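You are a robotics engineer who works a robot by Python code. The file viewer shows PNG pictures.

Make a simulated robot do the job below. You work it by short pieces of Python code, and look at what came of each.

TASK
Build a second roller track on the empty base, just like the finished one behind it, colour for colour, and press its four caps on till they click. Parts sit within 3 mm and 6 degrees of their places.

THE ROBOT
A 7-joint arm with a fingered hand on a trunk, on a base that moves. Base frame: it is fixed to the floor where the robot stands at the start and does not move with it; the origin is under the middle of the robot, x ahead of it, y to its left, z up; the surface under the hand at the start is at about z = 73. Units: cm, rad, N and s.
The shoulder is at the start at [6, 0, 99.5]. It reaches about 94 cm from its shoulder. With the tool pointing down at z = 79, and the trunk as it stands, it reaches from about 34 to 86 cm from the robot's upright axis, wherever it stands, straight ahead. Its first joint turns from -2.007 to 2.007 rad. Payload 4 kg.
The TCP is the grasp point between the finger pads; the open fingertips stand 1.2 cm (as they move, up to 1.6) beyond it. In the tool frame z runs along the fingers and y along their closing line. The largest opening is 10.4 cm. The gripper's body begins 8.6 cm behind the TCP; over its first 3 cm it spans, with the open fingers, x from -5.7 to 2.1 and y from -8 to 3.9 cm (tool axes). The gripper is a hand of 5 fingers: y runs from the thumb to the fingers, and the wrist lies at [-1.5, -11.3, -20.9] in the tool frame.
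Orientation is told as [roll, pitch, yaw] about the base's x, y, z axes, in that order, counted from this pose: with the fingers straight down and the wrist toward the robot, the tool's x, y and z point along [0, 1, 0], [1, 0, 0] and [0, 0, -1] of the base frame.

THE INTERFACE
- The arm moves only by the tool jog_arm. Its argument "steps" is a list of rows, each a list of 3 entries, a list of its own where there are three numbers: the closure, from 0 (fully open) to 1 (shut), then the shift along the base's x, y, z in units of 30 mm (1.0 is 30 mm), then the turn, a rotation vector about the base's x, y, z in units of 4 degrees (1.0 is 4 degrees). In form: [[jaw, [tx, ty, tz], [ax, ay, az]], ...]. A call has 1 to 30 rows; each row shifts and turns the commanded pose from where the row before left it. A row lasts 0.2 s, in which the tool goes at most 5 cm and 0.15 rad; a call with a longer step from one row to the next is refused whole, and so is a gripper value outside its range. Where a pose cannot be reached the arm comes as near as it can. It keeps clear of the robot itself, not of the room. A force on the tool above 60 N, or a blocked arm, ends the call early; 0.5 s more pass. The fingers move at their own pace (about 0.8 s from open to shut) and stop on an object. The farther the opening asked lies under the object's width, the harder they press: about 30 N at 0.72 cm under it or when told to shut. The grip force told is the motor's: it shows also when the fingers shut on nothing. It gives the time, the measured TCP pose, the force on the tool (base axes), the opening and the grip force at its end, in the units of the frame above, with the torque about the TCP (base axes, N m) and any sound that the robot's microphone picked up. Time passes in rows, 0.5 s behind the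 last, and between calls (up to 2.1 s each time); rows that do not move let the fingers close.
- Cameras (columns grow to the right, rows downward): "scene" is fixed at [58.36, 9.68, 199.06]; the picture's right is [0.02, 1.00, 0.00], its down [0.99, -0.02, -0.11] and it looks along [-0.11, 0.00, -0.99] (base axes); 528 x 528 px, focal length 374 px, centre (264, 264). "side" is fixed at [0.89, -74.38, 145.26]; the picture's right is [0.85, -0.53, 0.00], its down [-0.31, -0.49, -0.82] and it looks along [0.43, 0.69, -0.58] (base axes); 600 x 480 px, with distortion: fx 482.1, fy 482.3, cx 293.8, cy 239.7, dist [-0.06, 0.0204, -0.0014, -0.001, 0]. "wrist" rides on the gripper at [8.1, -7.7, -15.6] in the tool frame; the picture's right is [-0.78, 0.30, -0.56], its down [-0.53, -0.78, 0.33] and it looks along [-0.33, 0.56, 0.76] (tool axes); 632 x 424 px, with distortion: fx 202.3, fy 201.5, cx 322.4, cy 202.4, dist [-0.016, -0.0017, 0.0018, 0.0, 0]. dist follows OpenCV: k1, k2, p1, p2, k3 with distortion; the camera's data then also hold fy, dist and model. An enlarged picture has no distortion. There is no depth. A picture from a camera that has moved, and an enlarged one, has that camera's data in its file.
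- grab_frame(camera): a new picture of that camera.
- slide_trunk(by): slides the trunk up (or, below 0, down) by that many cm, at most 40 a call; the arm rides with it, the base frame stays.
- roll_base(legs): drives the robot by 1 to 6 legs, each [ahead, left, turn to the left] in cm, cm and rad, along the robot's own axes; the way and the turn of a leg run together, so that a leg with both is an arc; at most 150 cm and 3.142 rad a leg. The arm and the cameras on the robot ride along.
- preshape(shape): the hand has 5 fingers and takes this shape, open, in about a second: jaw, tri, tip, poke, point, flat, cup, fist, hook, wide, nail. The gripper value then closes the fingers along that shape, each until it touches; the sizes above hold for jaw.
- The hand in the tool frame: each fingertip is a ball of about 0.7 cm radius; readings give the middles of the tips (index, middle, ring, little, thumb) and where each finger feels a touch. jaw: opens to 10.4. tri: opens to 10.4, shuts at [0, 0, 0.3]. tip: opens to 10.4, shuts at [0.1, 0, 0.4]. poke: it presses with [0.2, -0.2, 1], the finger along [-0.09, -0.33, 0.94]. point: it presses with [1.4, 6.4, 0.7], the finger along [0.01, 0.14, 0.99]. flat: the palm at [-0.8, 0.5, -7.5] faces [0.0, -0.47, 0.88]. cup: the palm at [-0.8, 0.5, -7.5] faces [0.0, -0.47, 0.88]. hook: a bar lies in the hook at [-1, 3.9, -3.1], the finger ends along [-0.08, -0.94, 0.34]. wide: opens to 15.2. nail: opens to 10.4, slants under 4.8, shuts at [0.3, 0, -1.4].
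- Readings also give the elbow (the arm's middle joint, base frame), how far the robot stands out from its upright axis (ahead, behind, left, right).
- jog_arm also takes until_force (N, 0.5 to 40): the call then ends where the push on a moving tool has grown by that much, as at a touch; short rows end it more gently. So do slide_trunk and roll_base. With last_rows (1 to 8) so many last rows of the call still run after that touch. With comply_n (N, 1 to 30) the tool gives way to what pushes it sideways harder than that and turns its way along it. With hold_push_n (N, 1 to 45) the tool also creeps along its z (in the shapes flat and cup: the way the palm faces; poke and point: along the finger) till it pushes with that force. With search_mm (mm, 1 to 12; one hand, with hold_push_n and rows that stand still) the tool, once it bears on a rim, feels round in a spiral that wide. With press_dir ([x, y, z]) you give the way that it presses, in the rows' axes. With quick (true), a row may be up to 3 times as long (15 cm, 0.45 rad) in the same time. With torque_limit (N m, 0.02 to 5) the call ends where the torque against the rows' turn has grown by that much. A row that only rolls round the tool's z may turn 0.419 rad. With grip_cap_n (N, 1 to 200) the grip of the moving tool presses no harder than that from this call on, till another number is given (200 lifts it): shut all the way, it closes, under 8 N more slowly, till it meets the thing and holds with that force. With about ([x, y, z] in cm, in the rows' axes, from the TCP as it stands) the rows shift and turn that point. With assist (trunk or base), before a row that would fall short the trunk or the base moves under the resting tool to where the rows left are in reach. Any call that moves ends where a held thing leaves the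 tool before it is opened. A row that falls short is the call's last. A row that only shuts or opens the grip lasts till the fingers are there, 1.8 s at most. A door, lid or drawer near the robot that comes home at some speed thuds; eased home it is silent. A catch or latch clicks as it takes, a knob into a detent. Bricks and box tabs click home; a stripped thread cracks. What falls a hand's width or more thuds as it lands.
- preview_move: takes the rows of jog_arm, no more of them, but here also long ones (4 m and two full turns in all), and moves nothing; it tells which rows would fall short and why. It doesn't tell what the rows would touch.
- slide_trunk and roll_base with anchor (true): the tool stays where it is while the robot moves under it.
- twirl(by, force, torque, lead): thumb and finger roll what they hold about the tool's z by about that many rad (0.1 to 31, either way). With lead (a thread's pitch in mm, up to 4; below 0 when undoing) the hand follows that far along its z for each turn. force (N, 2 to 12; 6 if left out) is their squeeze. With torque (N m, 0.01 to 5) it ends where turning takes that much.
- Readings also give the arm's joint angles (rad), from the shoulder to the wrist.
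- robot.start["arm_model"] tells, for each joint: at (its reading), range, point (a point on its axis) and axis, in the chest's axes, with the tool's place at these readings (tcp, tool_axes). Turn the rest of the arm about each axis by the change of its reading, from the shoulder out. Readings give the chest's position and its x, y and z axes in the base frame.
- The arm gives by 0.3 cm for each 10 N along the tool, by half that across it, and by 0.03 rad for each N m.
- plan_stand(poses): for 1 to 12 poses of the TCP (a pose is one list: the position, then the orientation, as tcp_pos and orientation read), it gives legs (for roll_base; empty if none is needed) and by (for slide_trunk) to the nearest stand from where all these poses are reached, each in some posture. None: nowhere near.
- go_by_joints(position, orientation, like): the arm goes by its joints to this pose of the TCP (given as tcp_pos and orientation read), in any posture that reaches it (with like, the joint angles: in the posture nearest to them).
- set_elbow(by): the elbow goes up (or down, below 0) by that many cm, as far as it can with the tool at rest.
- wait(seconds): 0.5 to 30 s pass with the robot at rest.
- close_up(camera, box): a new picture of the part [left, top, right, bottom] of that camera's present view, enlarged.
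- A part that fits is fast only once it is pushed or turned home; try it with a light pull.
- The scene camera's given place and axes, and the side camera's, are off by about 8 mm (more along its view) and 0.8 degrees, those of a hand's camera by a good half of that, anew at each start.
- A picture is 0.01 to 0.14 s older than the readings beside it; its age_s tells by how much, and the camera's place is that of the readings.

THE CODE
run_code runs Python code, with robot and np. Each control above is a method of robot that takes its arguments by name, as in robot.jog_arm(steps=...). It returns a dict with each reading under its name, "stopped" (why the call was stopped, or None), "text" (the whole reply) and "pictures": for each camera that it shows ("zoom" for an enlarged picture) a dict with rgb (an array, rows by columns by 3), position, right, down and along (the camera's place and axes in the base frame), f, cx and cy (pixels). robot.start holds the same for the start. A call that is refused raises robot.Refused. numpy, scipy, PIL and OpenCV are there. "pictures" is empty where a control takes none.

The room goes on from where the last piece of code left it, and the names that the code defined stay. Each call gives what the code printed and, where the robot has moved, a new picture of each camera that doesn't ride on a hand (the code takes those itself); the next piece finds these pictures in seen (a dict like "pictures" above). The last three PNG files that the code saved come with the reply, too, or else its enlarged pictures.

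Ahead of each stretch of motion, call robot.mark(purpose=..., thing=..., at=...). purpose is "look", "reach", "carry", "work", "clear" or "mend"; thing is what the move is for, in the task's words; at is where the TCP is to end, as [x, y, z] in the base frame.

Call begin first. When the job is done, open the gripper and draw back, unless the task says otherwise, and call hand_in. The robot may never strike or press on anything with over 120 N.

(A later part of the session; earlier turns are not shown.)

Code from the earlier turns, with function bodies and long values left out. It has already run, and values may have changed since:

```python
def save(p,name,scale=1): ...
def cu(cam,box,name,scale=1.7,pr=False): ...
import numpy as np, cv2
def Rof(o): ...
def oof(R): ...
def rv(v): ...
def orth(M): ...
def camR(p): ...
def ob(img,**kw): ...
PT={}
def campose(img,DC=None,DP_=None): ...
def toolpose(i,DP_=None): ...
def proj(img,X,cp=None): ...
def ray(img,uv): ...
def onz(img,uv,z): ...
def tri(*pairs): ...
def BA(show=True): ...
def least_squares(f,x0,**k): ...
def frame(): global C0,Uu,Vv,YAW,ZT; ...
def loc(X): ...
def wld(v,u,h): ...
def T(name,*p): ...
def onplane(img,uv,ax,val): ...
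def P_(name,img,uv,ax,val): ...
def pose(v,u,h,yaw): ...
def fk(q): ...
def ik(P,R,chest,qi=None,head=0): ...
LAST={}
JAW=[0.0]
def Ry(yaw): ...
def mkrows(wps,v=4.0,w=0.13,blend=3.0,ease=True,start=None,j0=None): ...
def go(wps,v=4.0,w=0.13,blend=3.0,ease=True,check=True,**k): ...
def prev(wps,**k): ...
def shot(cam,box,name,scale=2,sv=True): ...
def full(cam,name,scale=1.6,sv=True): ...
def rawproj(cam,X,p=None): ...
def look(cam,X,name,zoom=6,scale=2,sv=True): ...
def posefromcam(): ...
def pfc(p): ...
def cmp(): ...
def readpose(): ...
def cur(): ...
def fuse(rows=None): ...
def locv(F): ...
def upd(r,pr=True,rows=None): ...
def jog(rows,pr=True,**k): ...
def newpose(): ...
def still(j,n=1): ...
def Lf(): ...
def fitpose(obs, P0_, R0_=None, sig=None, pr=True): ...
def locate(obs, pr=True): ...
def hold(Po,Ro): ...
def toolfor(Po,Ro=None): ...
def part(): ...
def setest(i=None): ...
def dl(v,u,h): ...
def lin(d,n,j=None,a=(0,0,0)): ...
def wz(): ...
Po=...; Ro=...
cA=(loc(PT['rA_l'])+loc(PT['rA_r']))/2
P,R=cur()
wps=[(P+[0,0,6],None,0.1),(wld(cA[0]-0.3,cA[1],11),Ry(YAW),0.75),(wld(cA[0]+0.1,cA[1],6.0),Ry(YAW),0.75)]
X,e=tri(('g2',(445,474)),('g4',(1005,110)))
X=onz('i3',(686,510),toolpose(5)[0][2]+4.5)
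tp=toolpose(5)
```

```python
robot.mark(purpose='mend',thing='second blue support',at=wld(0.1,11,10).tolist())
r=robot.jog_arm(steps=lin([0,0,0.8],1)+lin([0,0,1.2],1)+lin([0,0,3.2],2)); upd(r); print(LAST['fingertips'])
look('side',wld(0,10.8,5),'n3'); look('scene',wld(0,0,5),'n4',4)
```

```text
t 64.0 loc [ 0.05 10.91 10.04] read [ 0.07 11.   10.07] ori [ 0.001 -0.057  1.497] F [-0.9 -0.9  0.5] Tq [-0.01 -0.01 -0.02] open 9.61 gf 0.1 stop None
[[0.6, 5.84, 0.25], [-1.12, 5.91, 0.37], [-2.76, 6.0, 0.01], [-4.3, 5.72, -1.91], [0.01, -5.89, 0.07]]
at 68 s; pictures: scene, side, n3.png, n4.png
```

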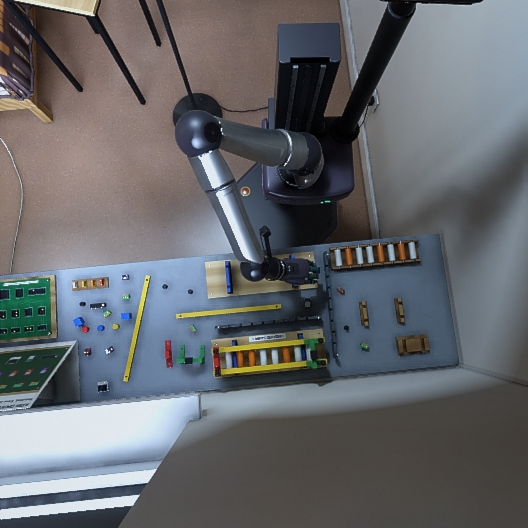

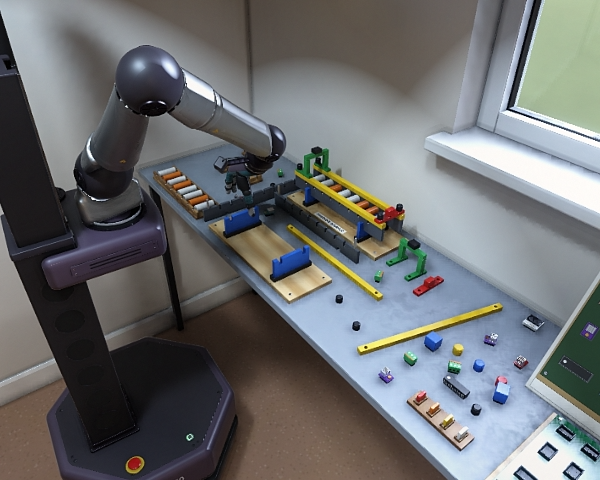

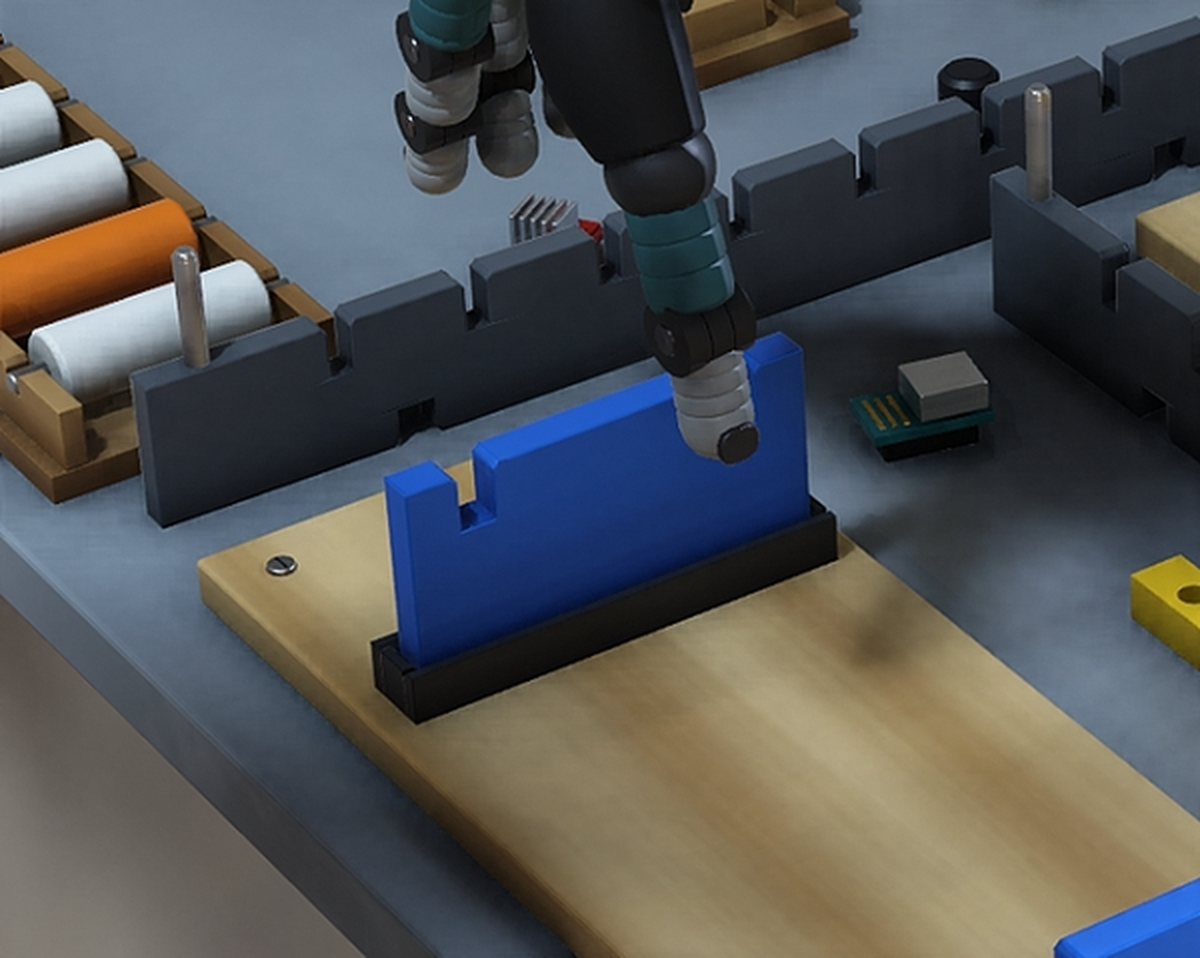

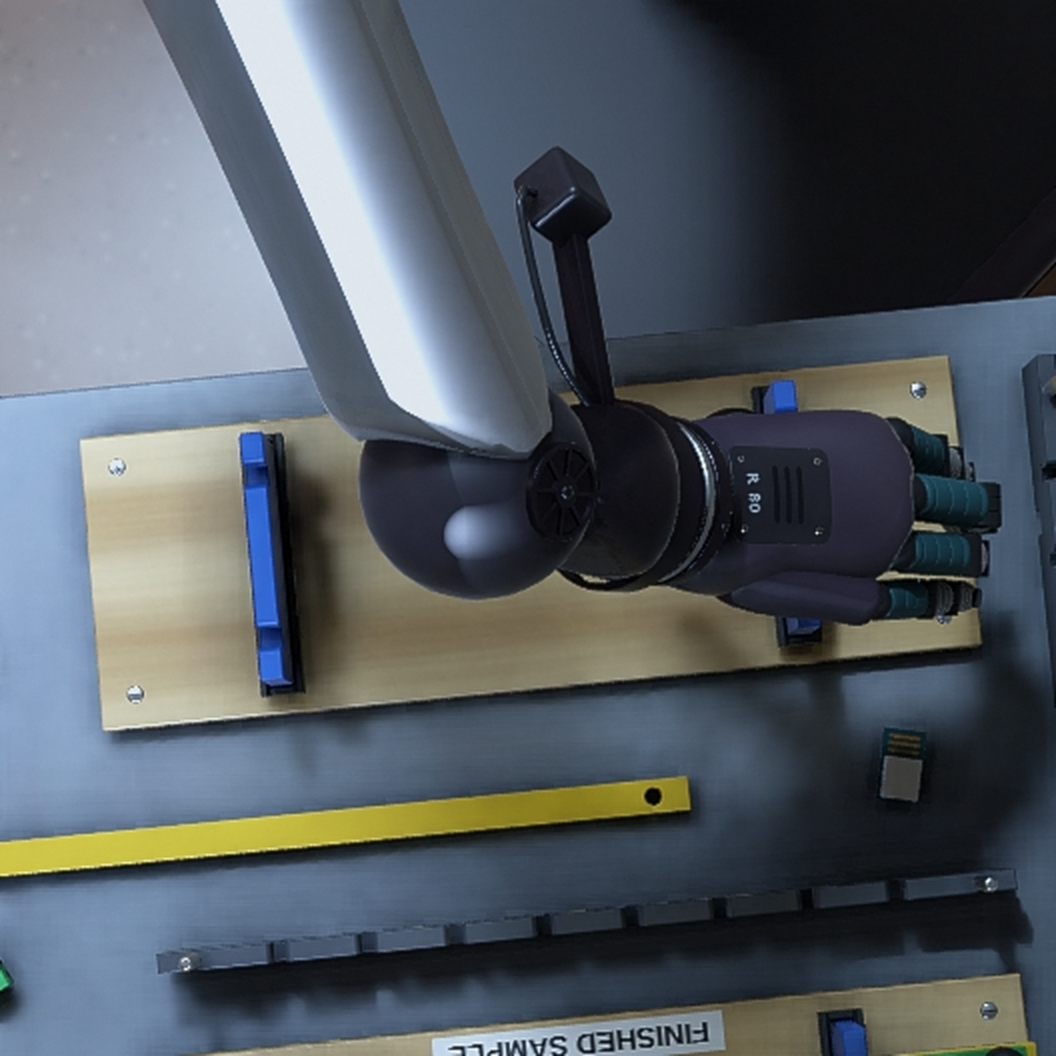

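```python
g=wld(cA[0]+0.15,cA[1],2.55)
robot.mark(purpose='reach',thing='first grey rail',at=g.tolist())
wps=[(wld(3,9,11.5),rv([0,0,-0.25])@cur()[1],0.3),(wld(cA[0]-0.3,cA[1],11.5),Ry(YAW),0.75),(wld(cA[0]+0.1,cA[1],7.0),Ry(YAW),0.75),(g,Ry(YAW),0.75)]
r=prev(wps,blend=[2,2.5,1.5])
assert 'every row is in reach' in r['text']
go(wps,blend=[2,2.5,1.5]); print(LAST['fingertips'],LAST['joint angles'])
look('wrist',wld(cA[0],cA[1]+2,3),'o1',2.5); look('side',wld(cA[0],cA[1],5),'o2'); look('scene',wld(cA[0],cA[1],6),'o3',4)
```

```text
16 rows
every row is in reach
fingertips at the last pose, as now bent (base frame): [[67.9, 13.3, 75.1], [68.1, 11.6, 75.0], [68.3, 9.9, 75.4], [68.2, 8.4, 77.3], [56.3, 11.8, 75.3]]
t 72.9 loc [16.15  1.    2.44] read [16.27  0.97  2.35] ori [-0.001  0.    -0.001] F [ 0.1 -0.9 -0.3] Tq [-0.02  0.03 -0.01] open 2.58 gf 0.0 stop None
[[0.62, 2.09, 0.4], [-1.11, 2.03, 0.35], [-2.69, 2.18, -0.02], [-4.22, 2.3, -1.18], [-0.06, -2.09, 0.34]] [0.749, 0.726, 0.508, 1.991, 0.25, -0.094, -0.778]
at 73 s; pictures: scene, side, o1.png, o2.png, o3.png
```

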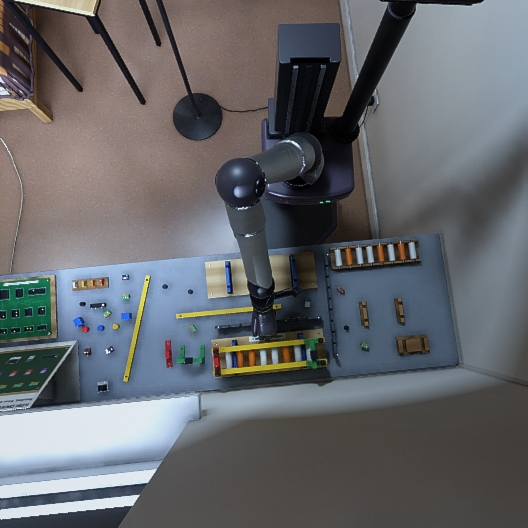

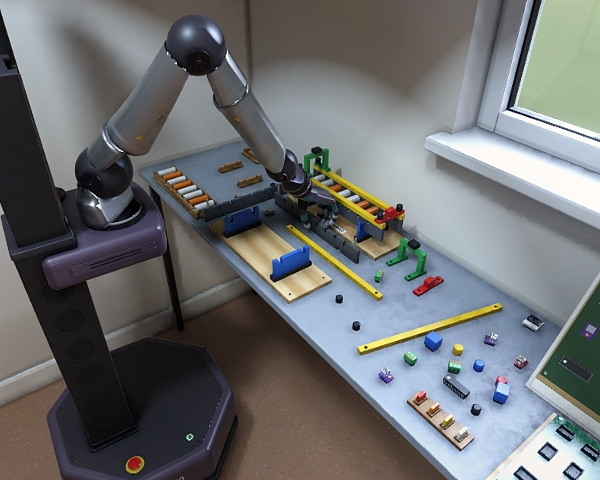

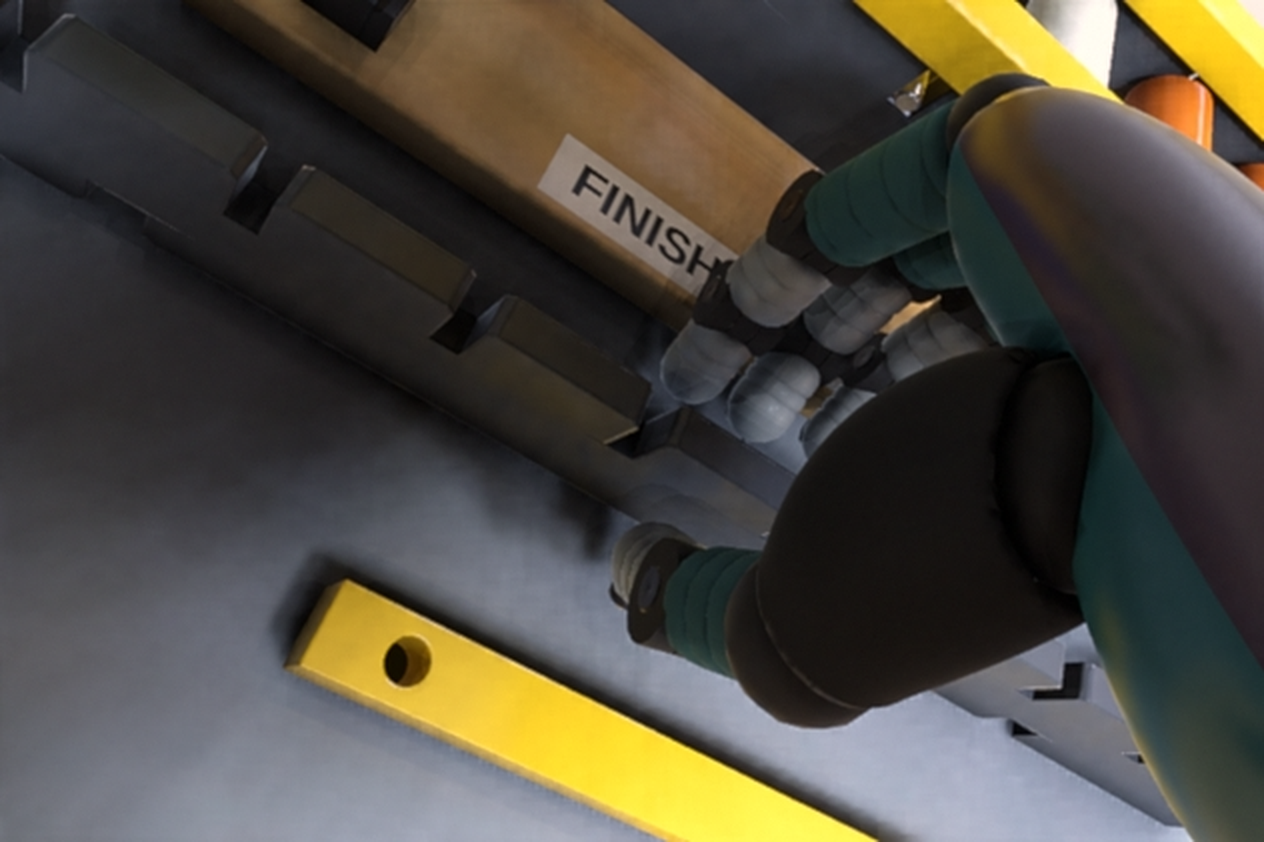

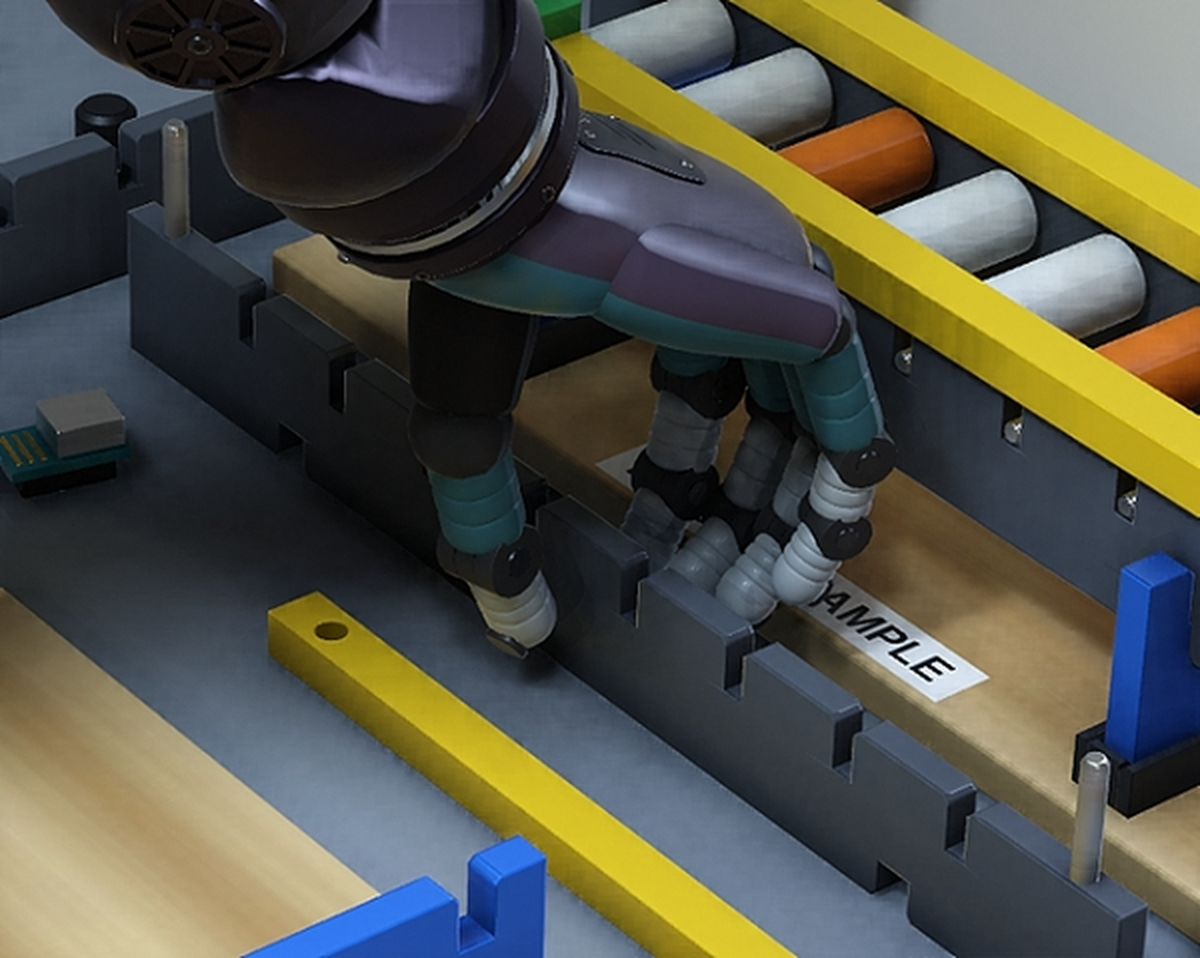

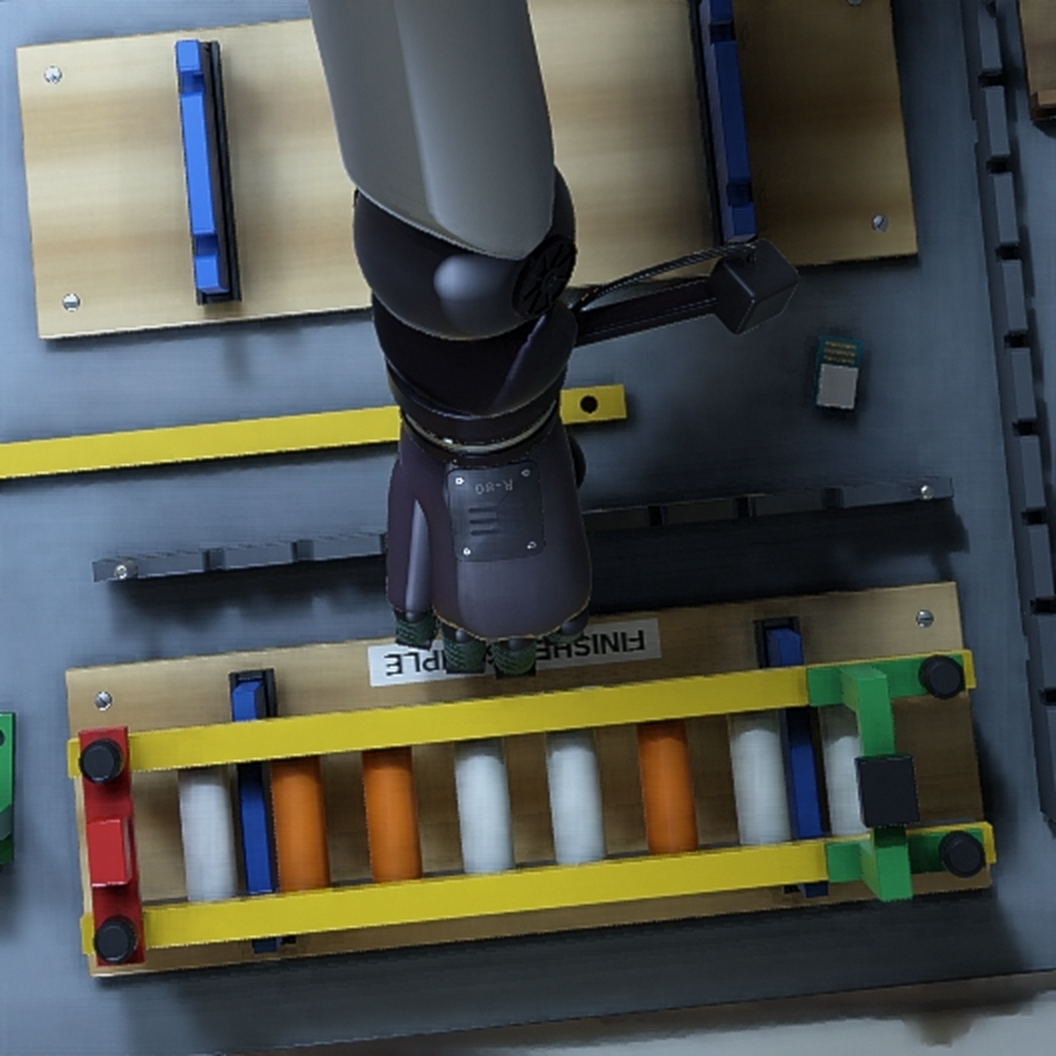

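```python
locate([('o1','yA_l',(407,660)),('o3','T1',(459,481)),('o3','T2',(526,472)),('o3','T3',(466,551)),('o3','T4',(531,545)),('o2','Tr3',(548,192)),('o2','Tr4',(421,276))])
jog(still(1.0,1),grip_cap_n=8); print(LAST['fingertips'])
look('scene',wld(cA[0],cA[1],6),'o4',4); look('side',wld(cA[0],cA[1],5),'o5')
```

```text
hand [16.18  1.03  2.36] moved [ 0.03  0.03 -0.08] [-0.0002  0.      0.0003] res [-1.  0. -0. -1. -1. -0. -0.  0.  0. -0.  3.  3. -5. -5.]
t 74.7 loc [16.17  1.03  2.37] read [16.24  0.97  2.33] ori [-0.001  0.    -0.001] F [ 0.4 -1.   0.8] Tq [ 0.02 -0.01 -0.07] open 0.33 gf 8.1 stop None
    mean force: [-0.17, -0.07, 0.29] | touch: [[0.68, 0.5, 0.43], [-0.99, 0.12, 0.38], [-2.7, -0.09, 0.04], -, [0.03, -0.51, 0.27]]
[[0.59, 0.83, 0.4], [-1.1, 0.77, 0.37], [-2.85, 0.55, -0.04], [-4.22, 0.4, -1.25], [0.13, -1.05, 0.22]]
at 75 s; pictures: scene, side, o4.png, o5.png
```

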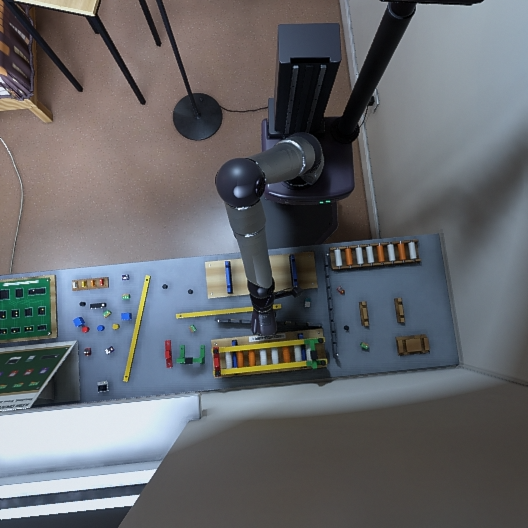

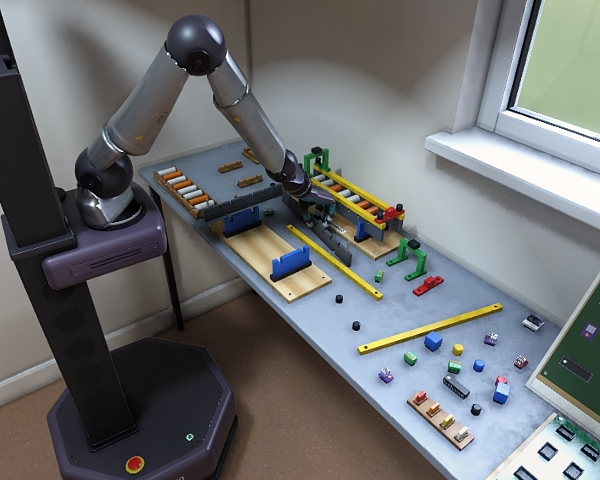

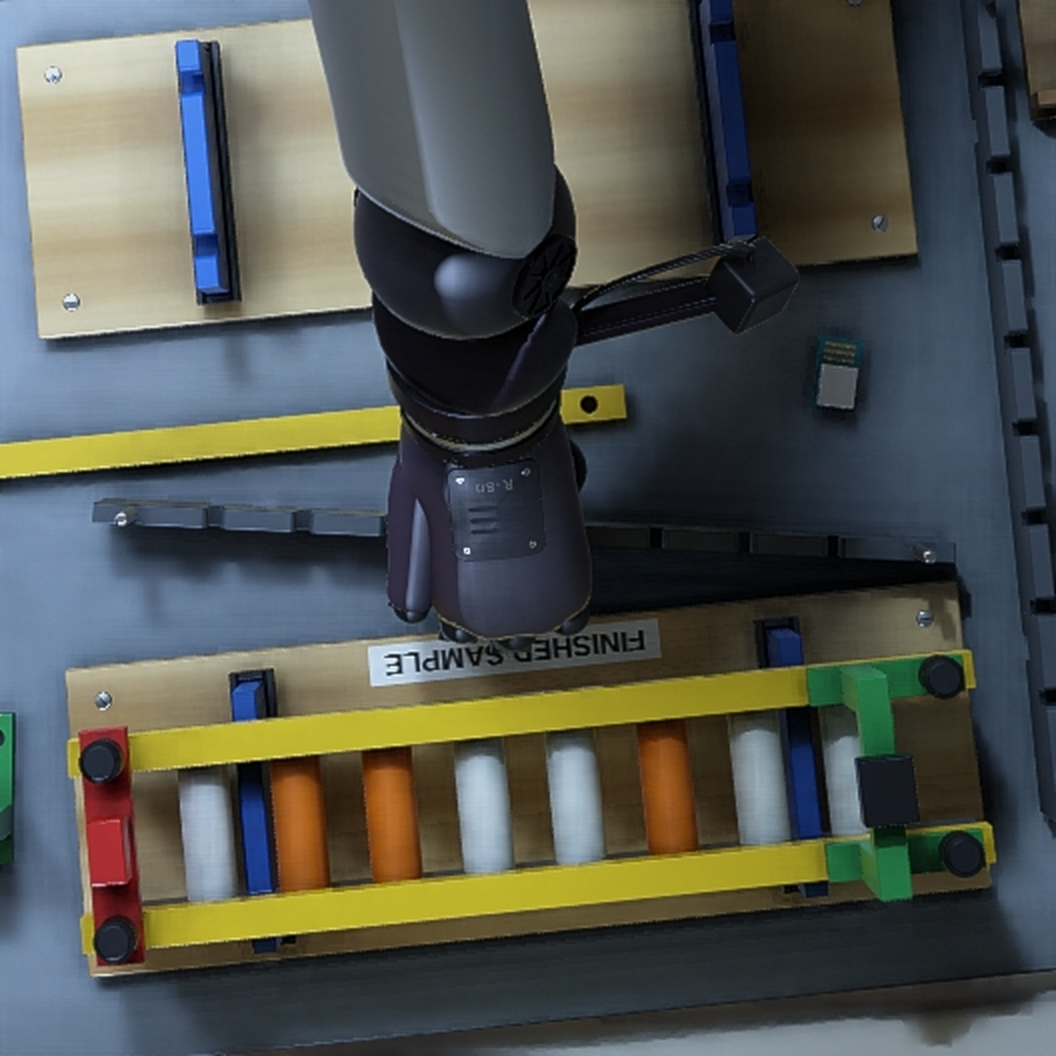

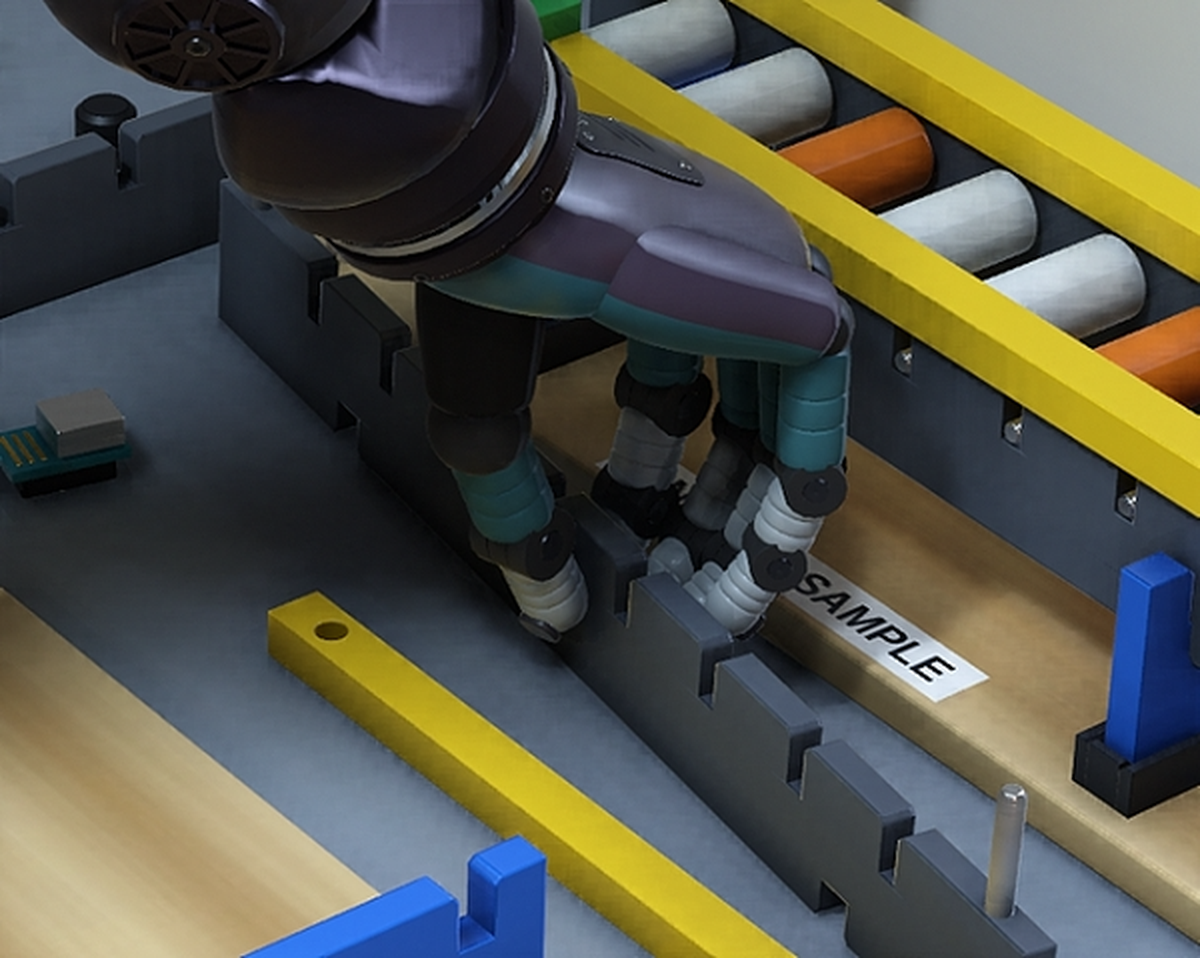

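```python
a=onz('o4',(122,519),ZT+6.67); b=onz('o4',(928,554),ZT+6.67); d=locv(b-a); yw=np.arctan2(-d[0],d[1]); print(loc(a),loc(b),np.degrees(yw))
c=(a+b)/2; c[2]=ZT
hold(c,rv([0,0,yw])@Lf())
Pt,Rt=toolfor(wld(3.33,0.02,7.5),rv([0,0,np.radians(-1)])@Lf())
P,R=cur()
robot.mark(purpose='carry',thing='first grey rail',at=(Pt-[0,0,3.2]).tolist())
wps=[(P+dl(-0.3,0,4),Rt),(P+dl(-2,0,8.8),Rt),(Pt+dl(1,0,1.2),Rt),(Pt,Rt)]
r=prev(wps,v=2.0,w=0.05,blend=[1.5,2.5,1])
assert 'every row is in reach' in r['text']
go(wps,v=2.0,w=0.05,blend=[1.5,2.5,1]); print(LAST['fingertips'],LAST['joint angles'])
look('scene',wld(3.3,0,9),'p1',4); look('side',wld(3.3,-11,8),'p2'); look('side',wld(3.3,11,8),'p3')
```

```text
[ 13.84991607 -14.98242322   6.67      ] [18.32362441 16.63856194  6.67      ] -8.052710226688884
in tool [-0.2  -0.08  2.37]
13 rows
every row is in reach
fingertips at the last pose, as now bent (base frame): [[50.1, 11.2, 82.5], [50.4, 9.5, 82.5], [50.5, 7.8, 82.9], [50.7, 6.4, 84.1], [48.4, 10.4, 82.6]]
t 77.8 loc [3.23 0.19 9.99] read [ 3.19  0.12 10.05] ori [-0.001 -0.002  0.12 ] F [ 0.7 -0.3 -1. ] Tq [0.01 0.03 0.02] open 0.21 gf 7.8 stop None
    touch: [[0.71, 0.28, 0.38], [-0.92, 0.07, 0.39], [-2.72, -0.1, 0.02], -, [-0.12, -0.65, 0.26]]
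[[0.59, 0.83, 0.4], [-1.1, 0.77, 0.37], [-2.85, 0.55, -0.04], [-4.22, 0.4, -1.25], [0.04, -1.06, 0.3]] [1.532, 0.487, 1.082, 2.311, 0.213, 0.108, -1.007]
at 78 s; pictures: scene, side, p1.png, p2.png, p3.png
```

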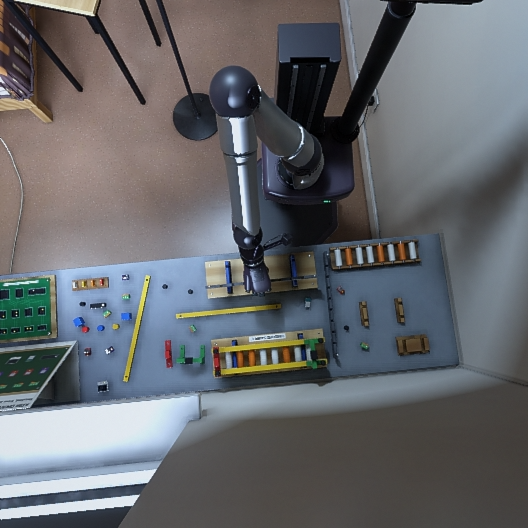

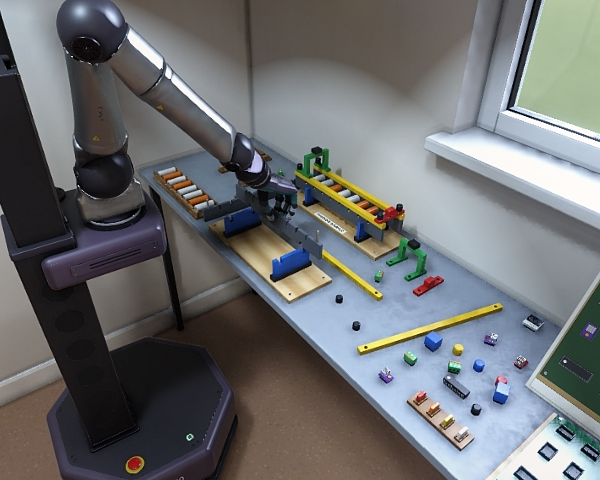

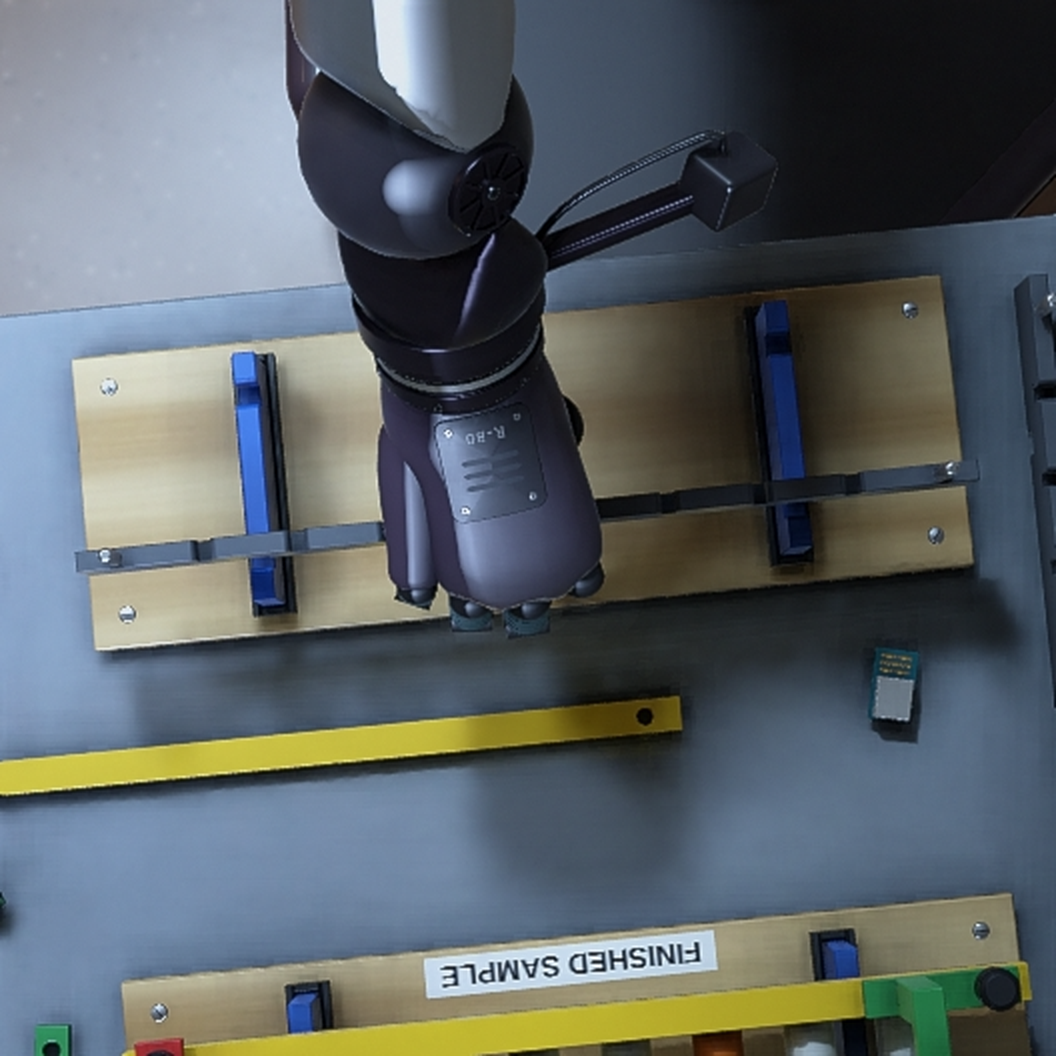

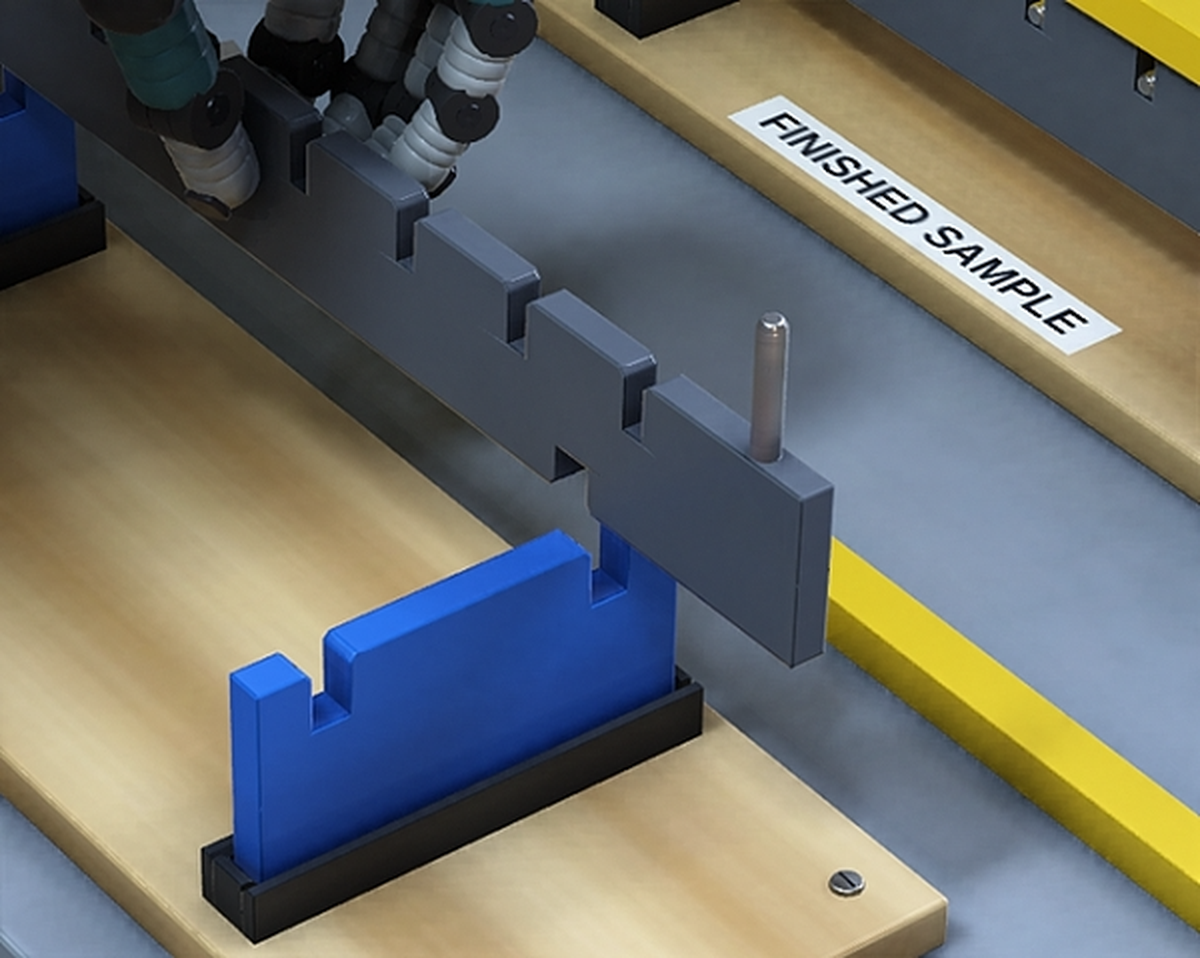

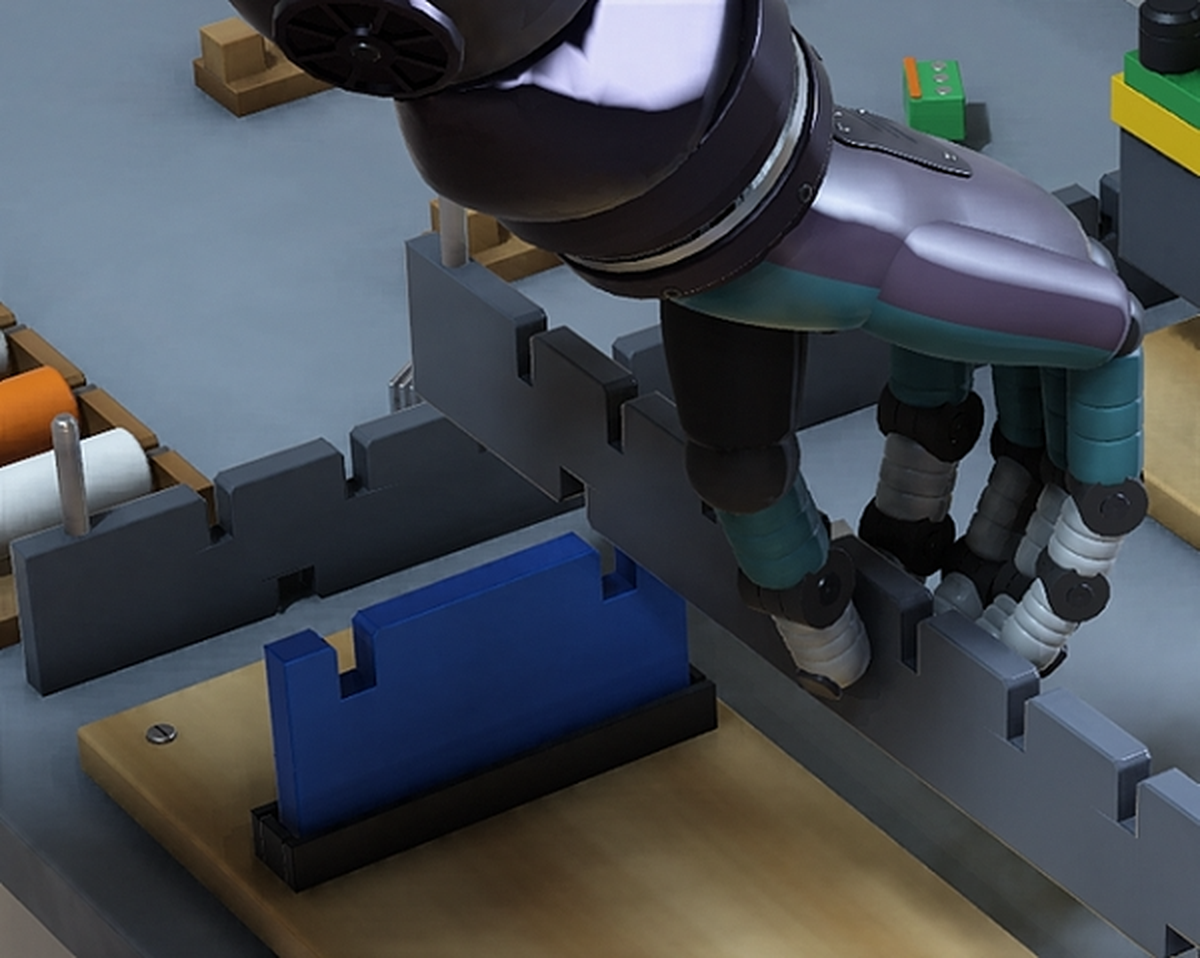

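```python
locate([('p1','T1',(448,433)),('p1','T2',(516,417)),('p1','T3',(465,511)),('p1','T4',(532,496)),('p3','Tr3',(806,194)),('p3','Tr4',(672,294))])
H=3.88
Po,Ro=fitpose([('p1',(0,-16,6.67),(105,555)),('p1',(0,16,6.67),(950,470)),('p2',(0,-16,6.67),(772,319)),('p2',(-.4,-17.5,H),(800,501)),('p2',(.4,-17.5,H),(834,487)),('p2',(-.4,-17.5,0),(791,667)),('p2',(.4,-17.5,0),(824,651)),
 ('p3',(-.4,17.5,H),(405,243)),('p3',(-.4,17.5,0),(415,394))],wld(3.3,0,7.5))
hold(Po,Ro)
for m in [(0,-10.8,0),(0,10.8,0)]: print(loc(Po+Ro@m).round(2))
T('R near top r',('p2',(260,698)),('p1',(231,353)));T('R near top l',('p2',(231,673)),('p1',(254,351)))
T('L near top r',('p3',(284,665)),('p1',(763,303)));T('L near top l',('p3',(265,646)),('p1',(786,301)))
for uv in [(592,606),(629,587),(313,731),(350,714)]: P_('R notch','p2',uv,1,-11.25)
for uv in [(605,601),(637,588),(341,699),(376,686)]: P_('L notch','p3',uv,1,10.37)
```

```text
hand [3.25 0.21 9.89] moved [ 0.02  0.02 -0.09] [-0.0002 -0.0004  0.0003] res [-1.  1. -0. -0. -1.  0. -0.  0.  3.  2. -7. -3.]
part at [ 3.02 -0.05  7.48] tilt deg (about v,u,z) [-0.83  1.29  0.28] sd [0.05 0.06 0.05] [0.12 0.48 0.09]
  res [ 0. -0.  1. -1. -1.  4.  0. -5.  0. -5.  0.  2.  1.  3.  1. -2. -0.  1.]
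in tool [-0.22 -0.26  2.41]
[  3.07 -10.85   7.64]
[ 2.96 10.75  7.33]
R near top r [ -4.93 -11.3    6.66] [0.035, 0.035]
R near top l [ -4.93 -10.37   6.66] [0.025, 0.025]
L near top r [-4.95 10.34  6.63] [0.029, 0.029]
L near top l [-4.92 11.26  6.62] [0.001, 0.001]
R notch [  2.94 -11.25   5.24]
R notch [  3.84 -11.25   5.3 ]
R notch [ -3.68 -11.25   5.25]
R notch [ -2.82 -11.25   5.26]
L notch [ 2.96 10.37  5.25]
L notch [ 3.79 10.37  5.28]
L notch [-3.69 10.37  5.27]
L notch [-2.83 10.37  5.27]
at 78 s; pictures: none, as the robot has not moved
```

```python
Pt,Rt=toolfor(wld(3.38,0.02,6.85))
go([(Pt,Rt)],v=0.4,w=0.02); print(LAST['fingertips'])
look('scene',wld(3.3,0,9),'p4',4); look('side',wld(3.3,-11,8),'p5'); look('wrist',wld(3.3,10.8,7),'p6',4)
```

```text
t 79.0 loc [3.54 0.25 9.29] read [3.53 0.18 9.45] ori [ 0.009 -0.024  0.117] F [ 0.2  0.1 -1.6] Tq [-0.01  0.01  0.  ] open 0.21 gf 7.7 stop None
    touch: [[0.71, 0.29, 0.51], [-1.1, 0.2, 0.33], [-2.71, -0.08, 0.01], -, [-0.13, -0.65, 0.28]]
[[0.59, 0.83, 0.4], [-1.1, 0.77, 0.37], [-2.85, 0.55, -0.04], [-4.22, 0.4, -1.25], [0.04, -1.06, 0.3]]
at 79 s; pictures: scene, side, p4.png, p5.png, p6.png
```

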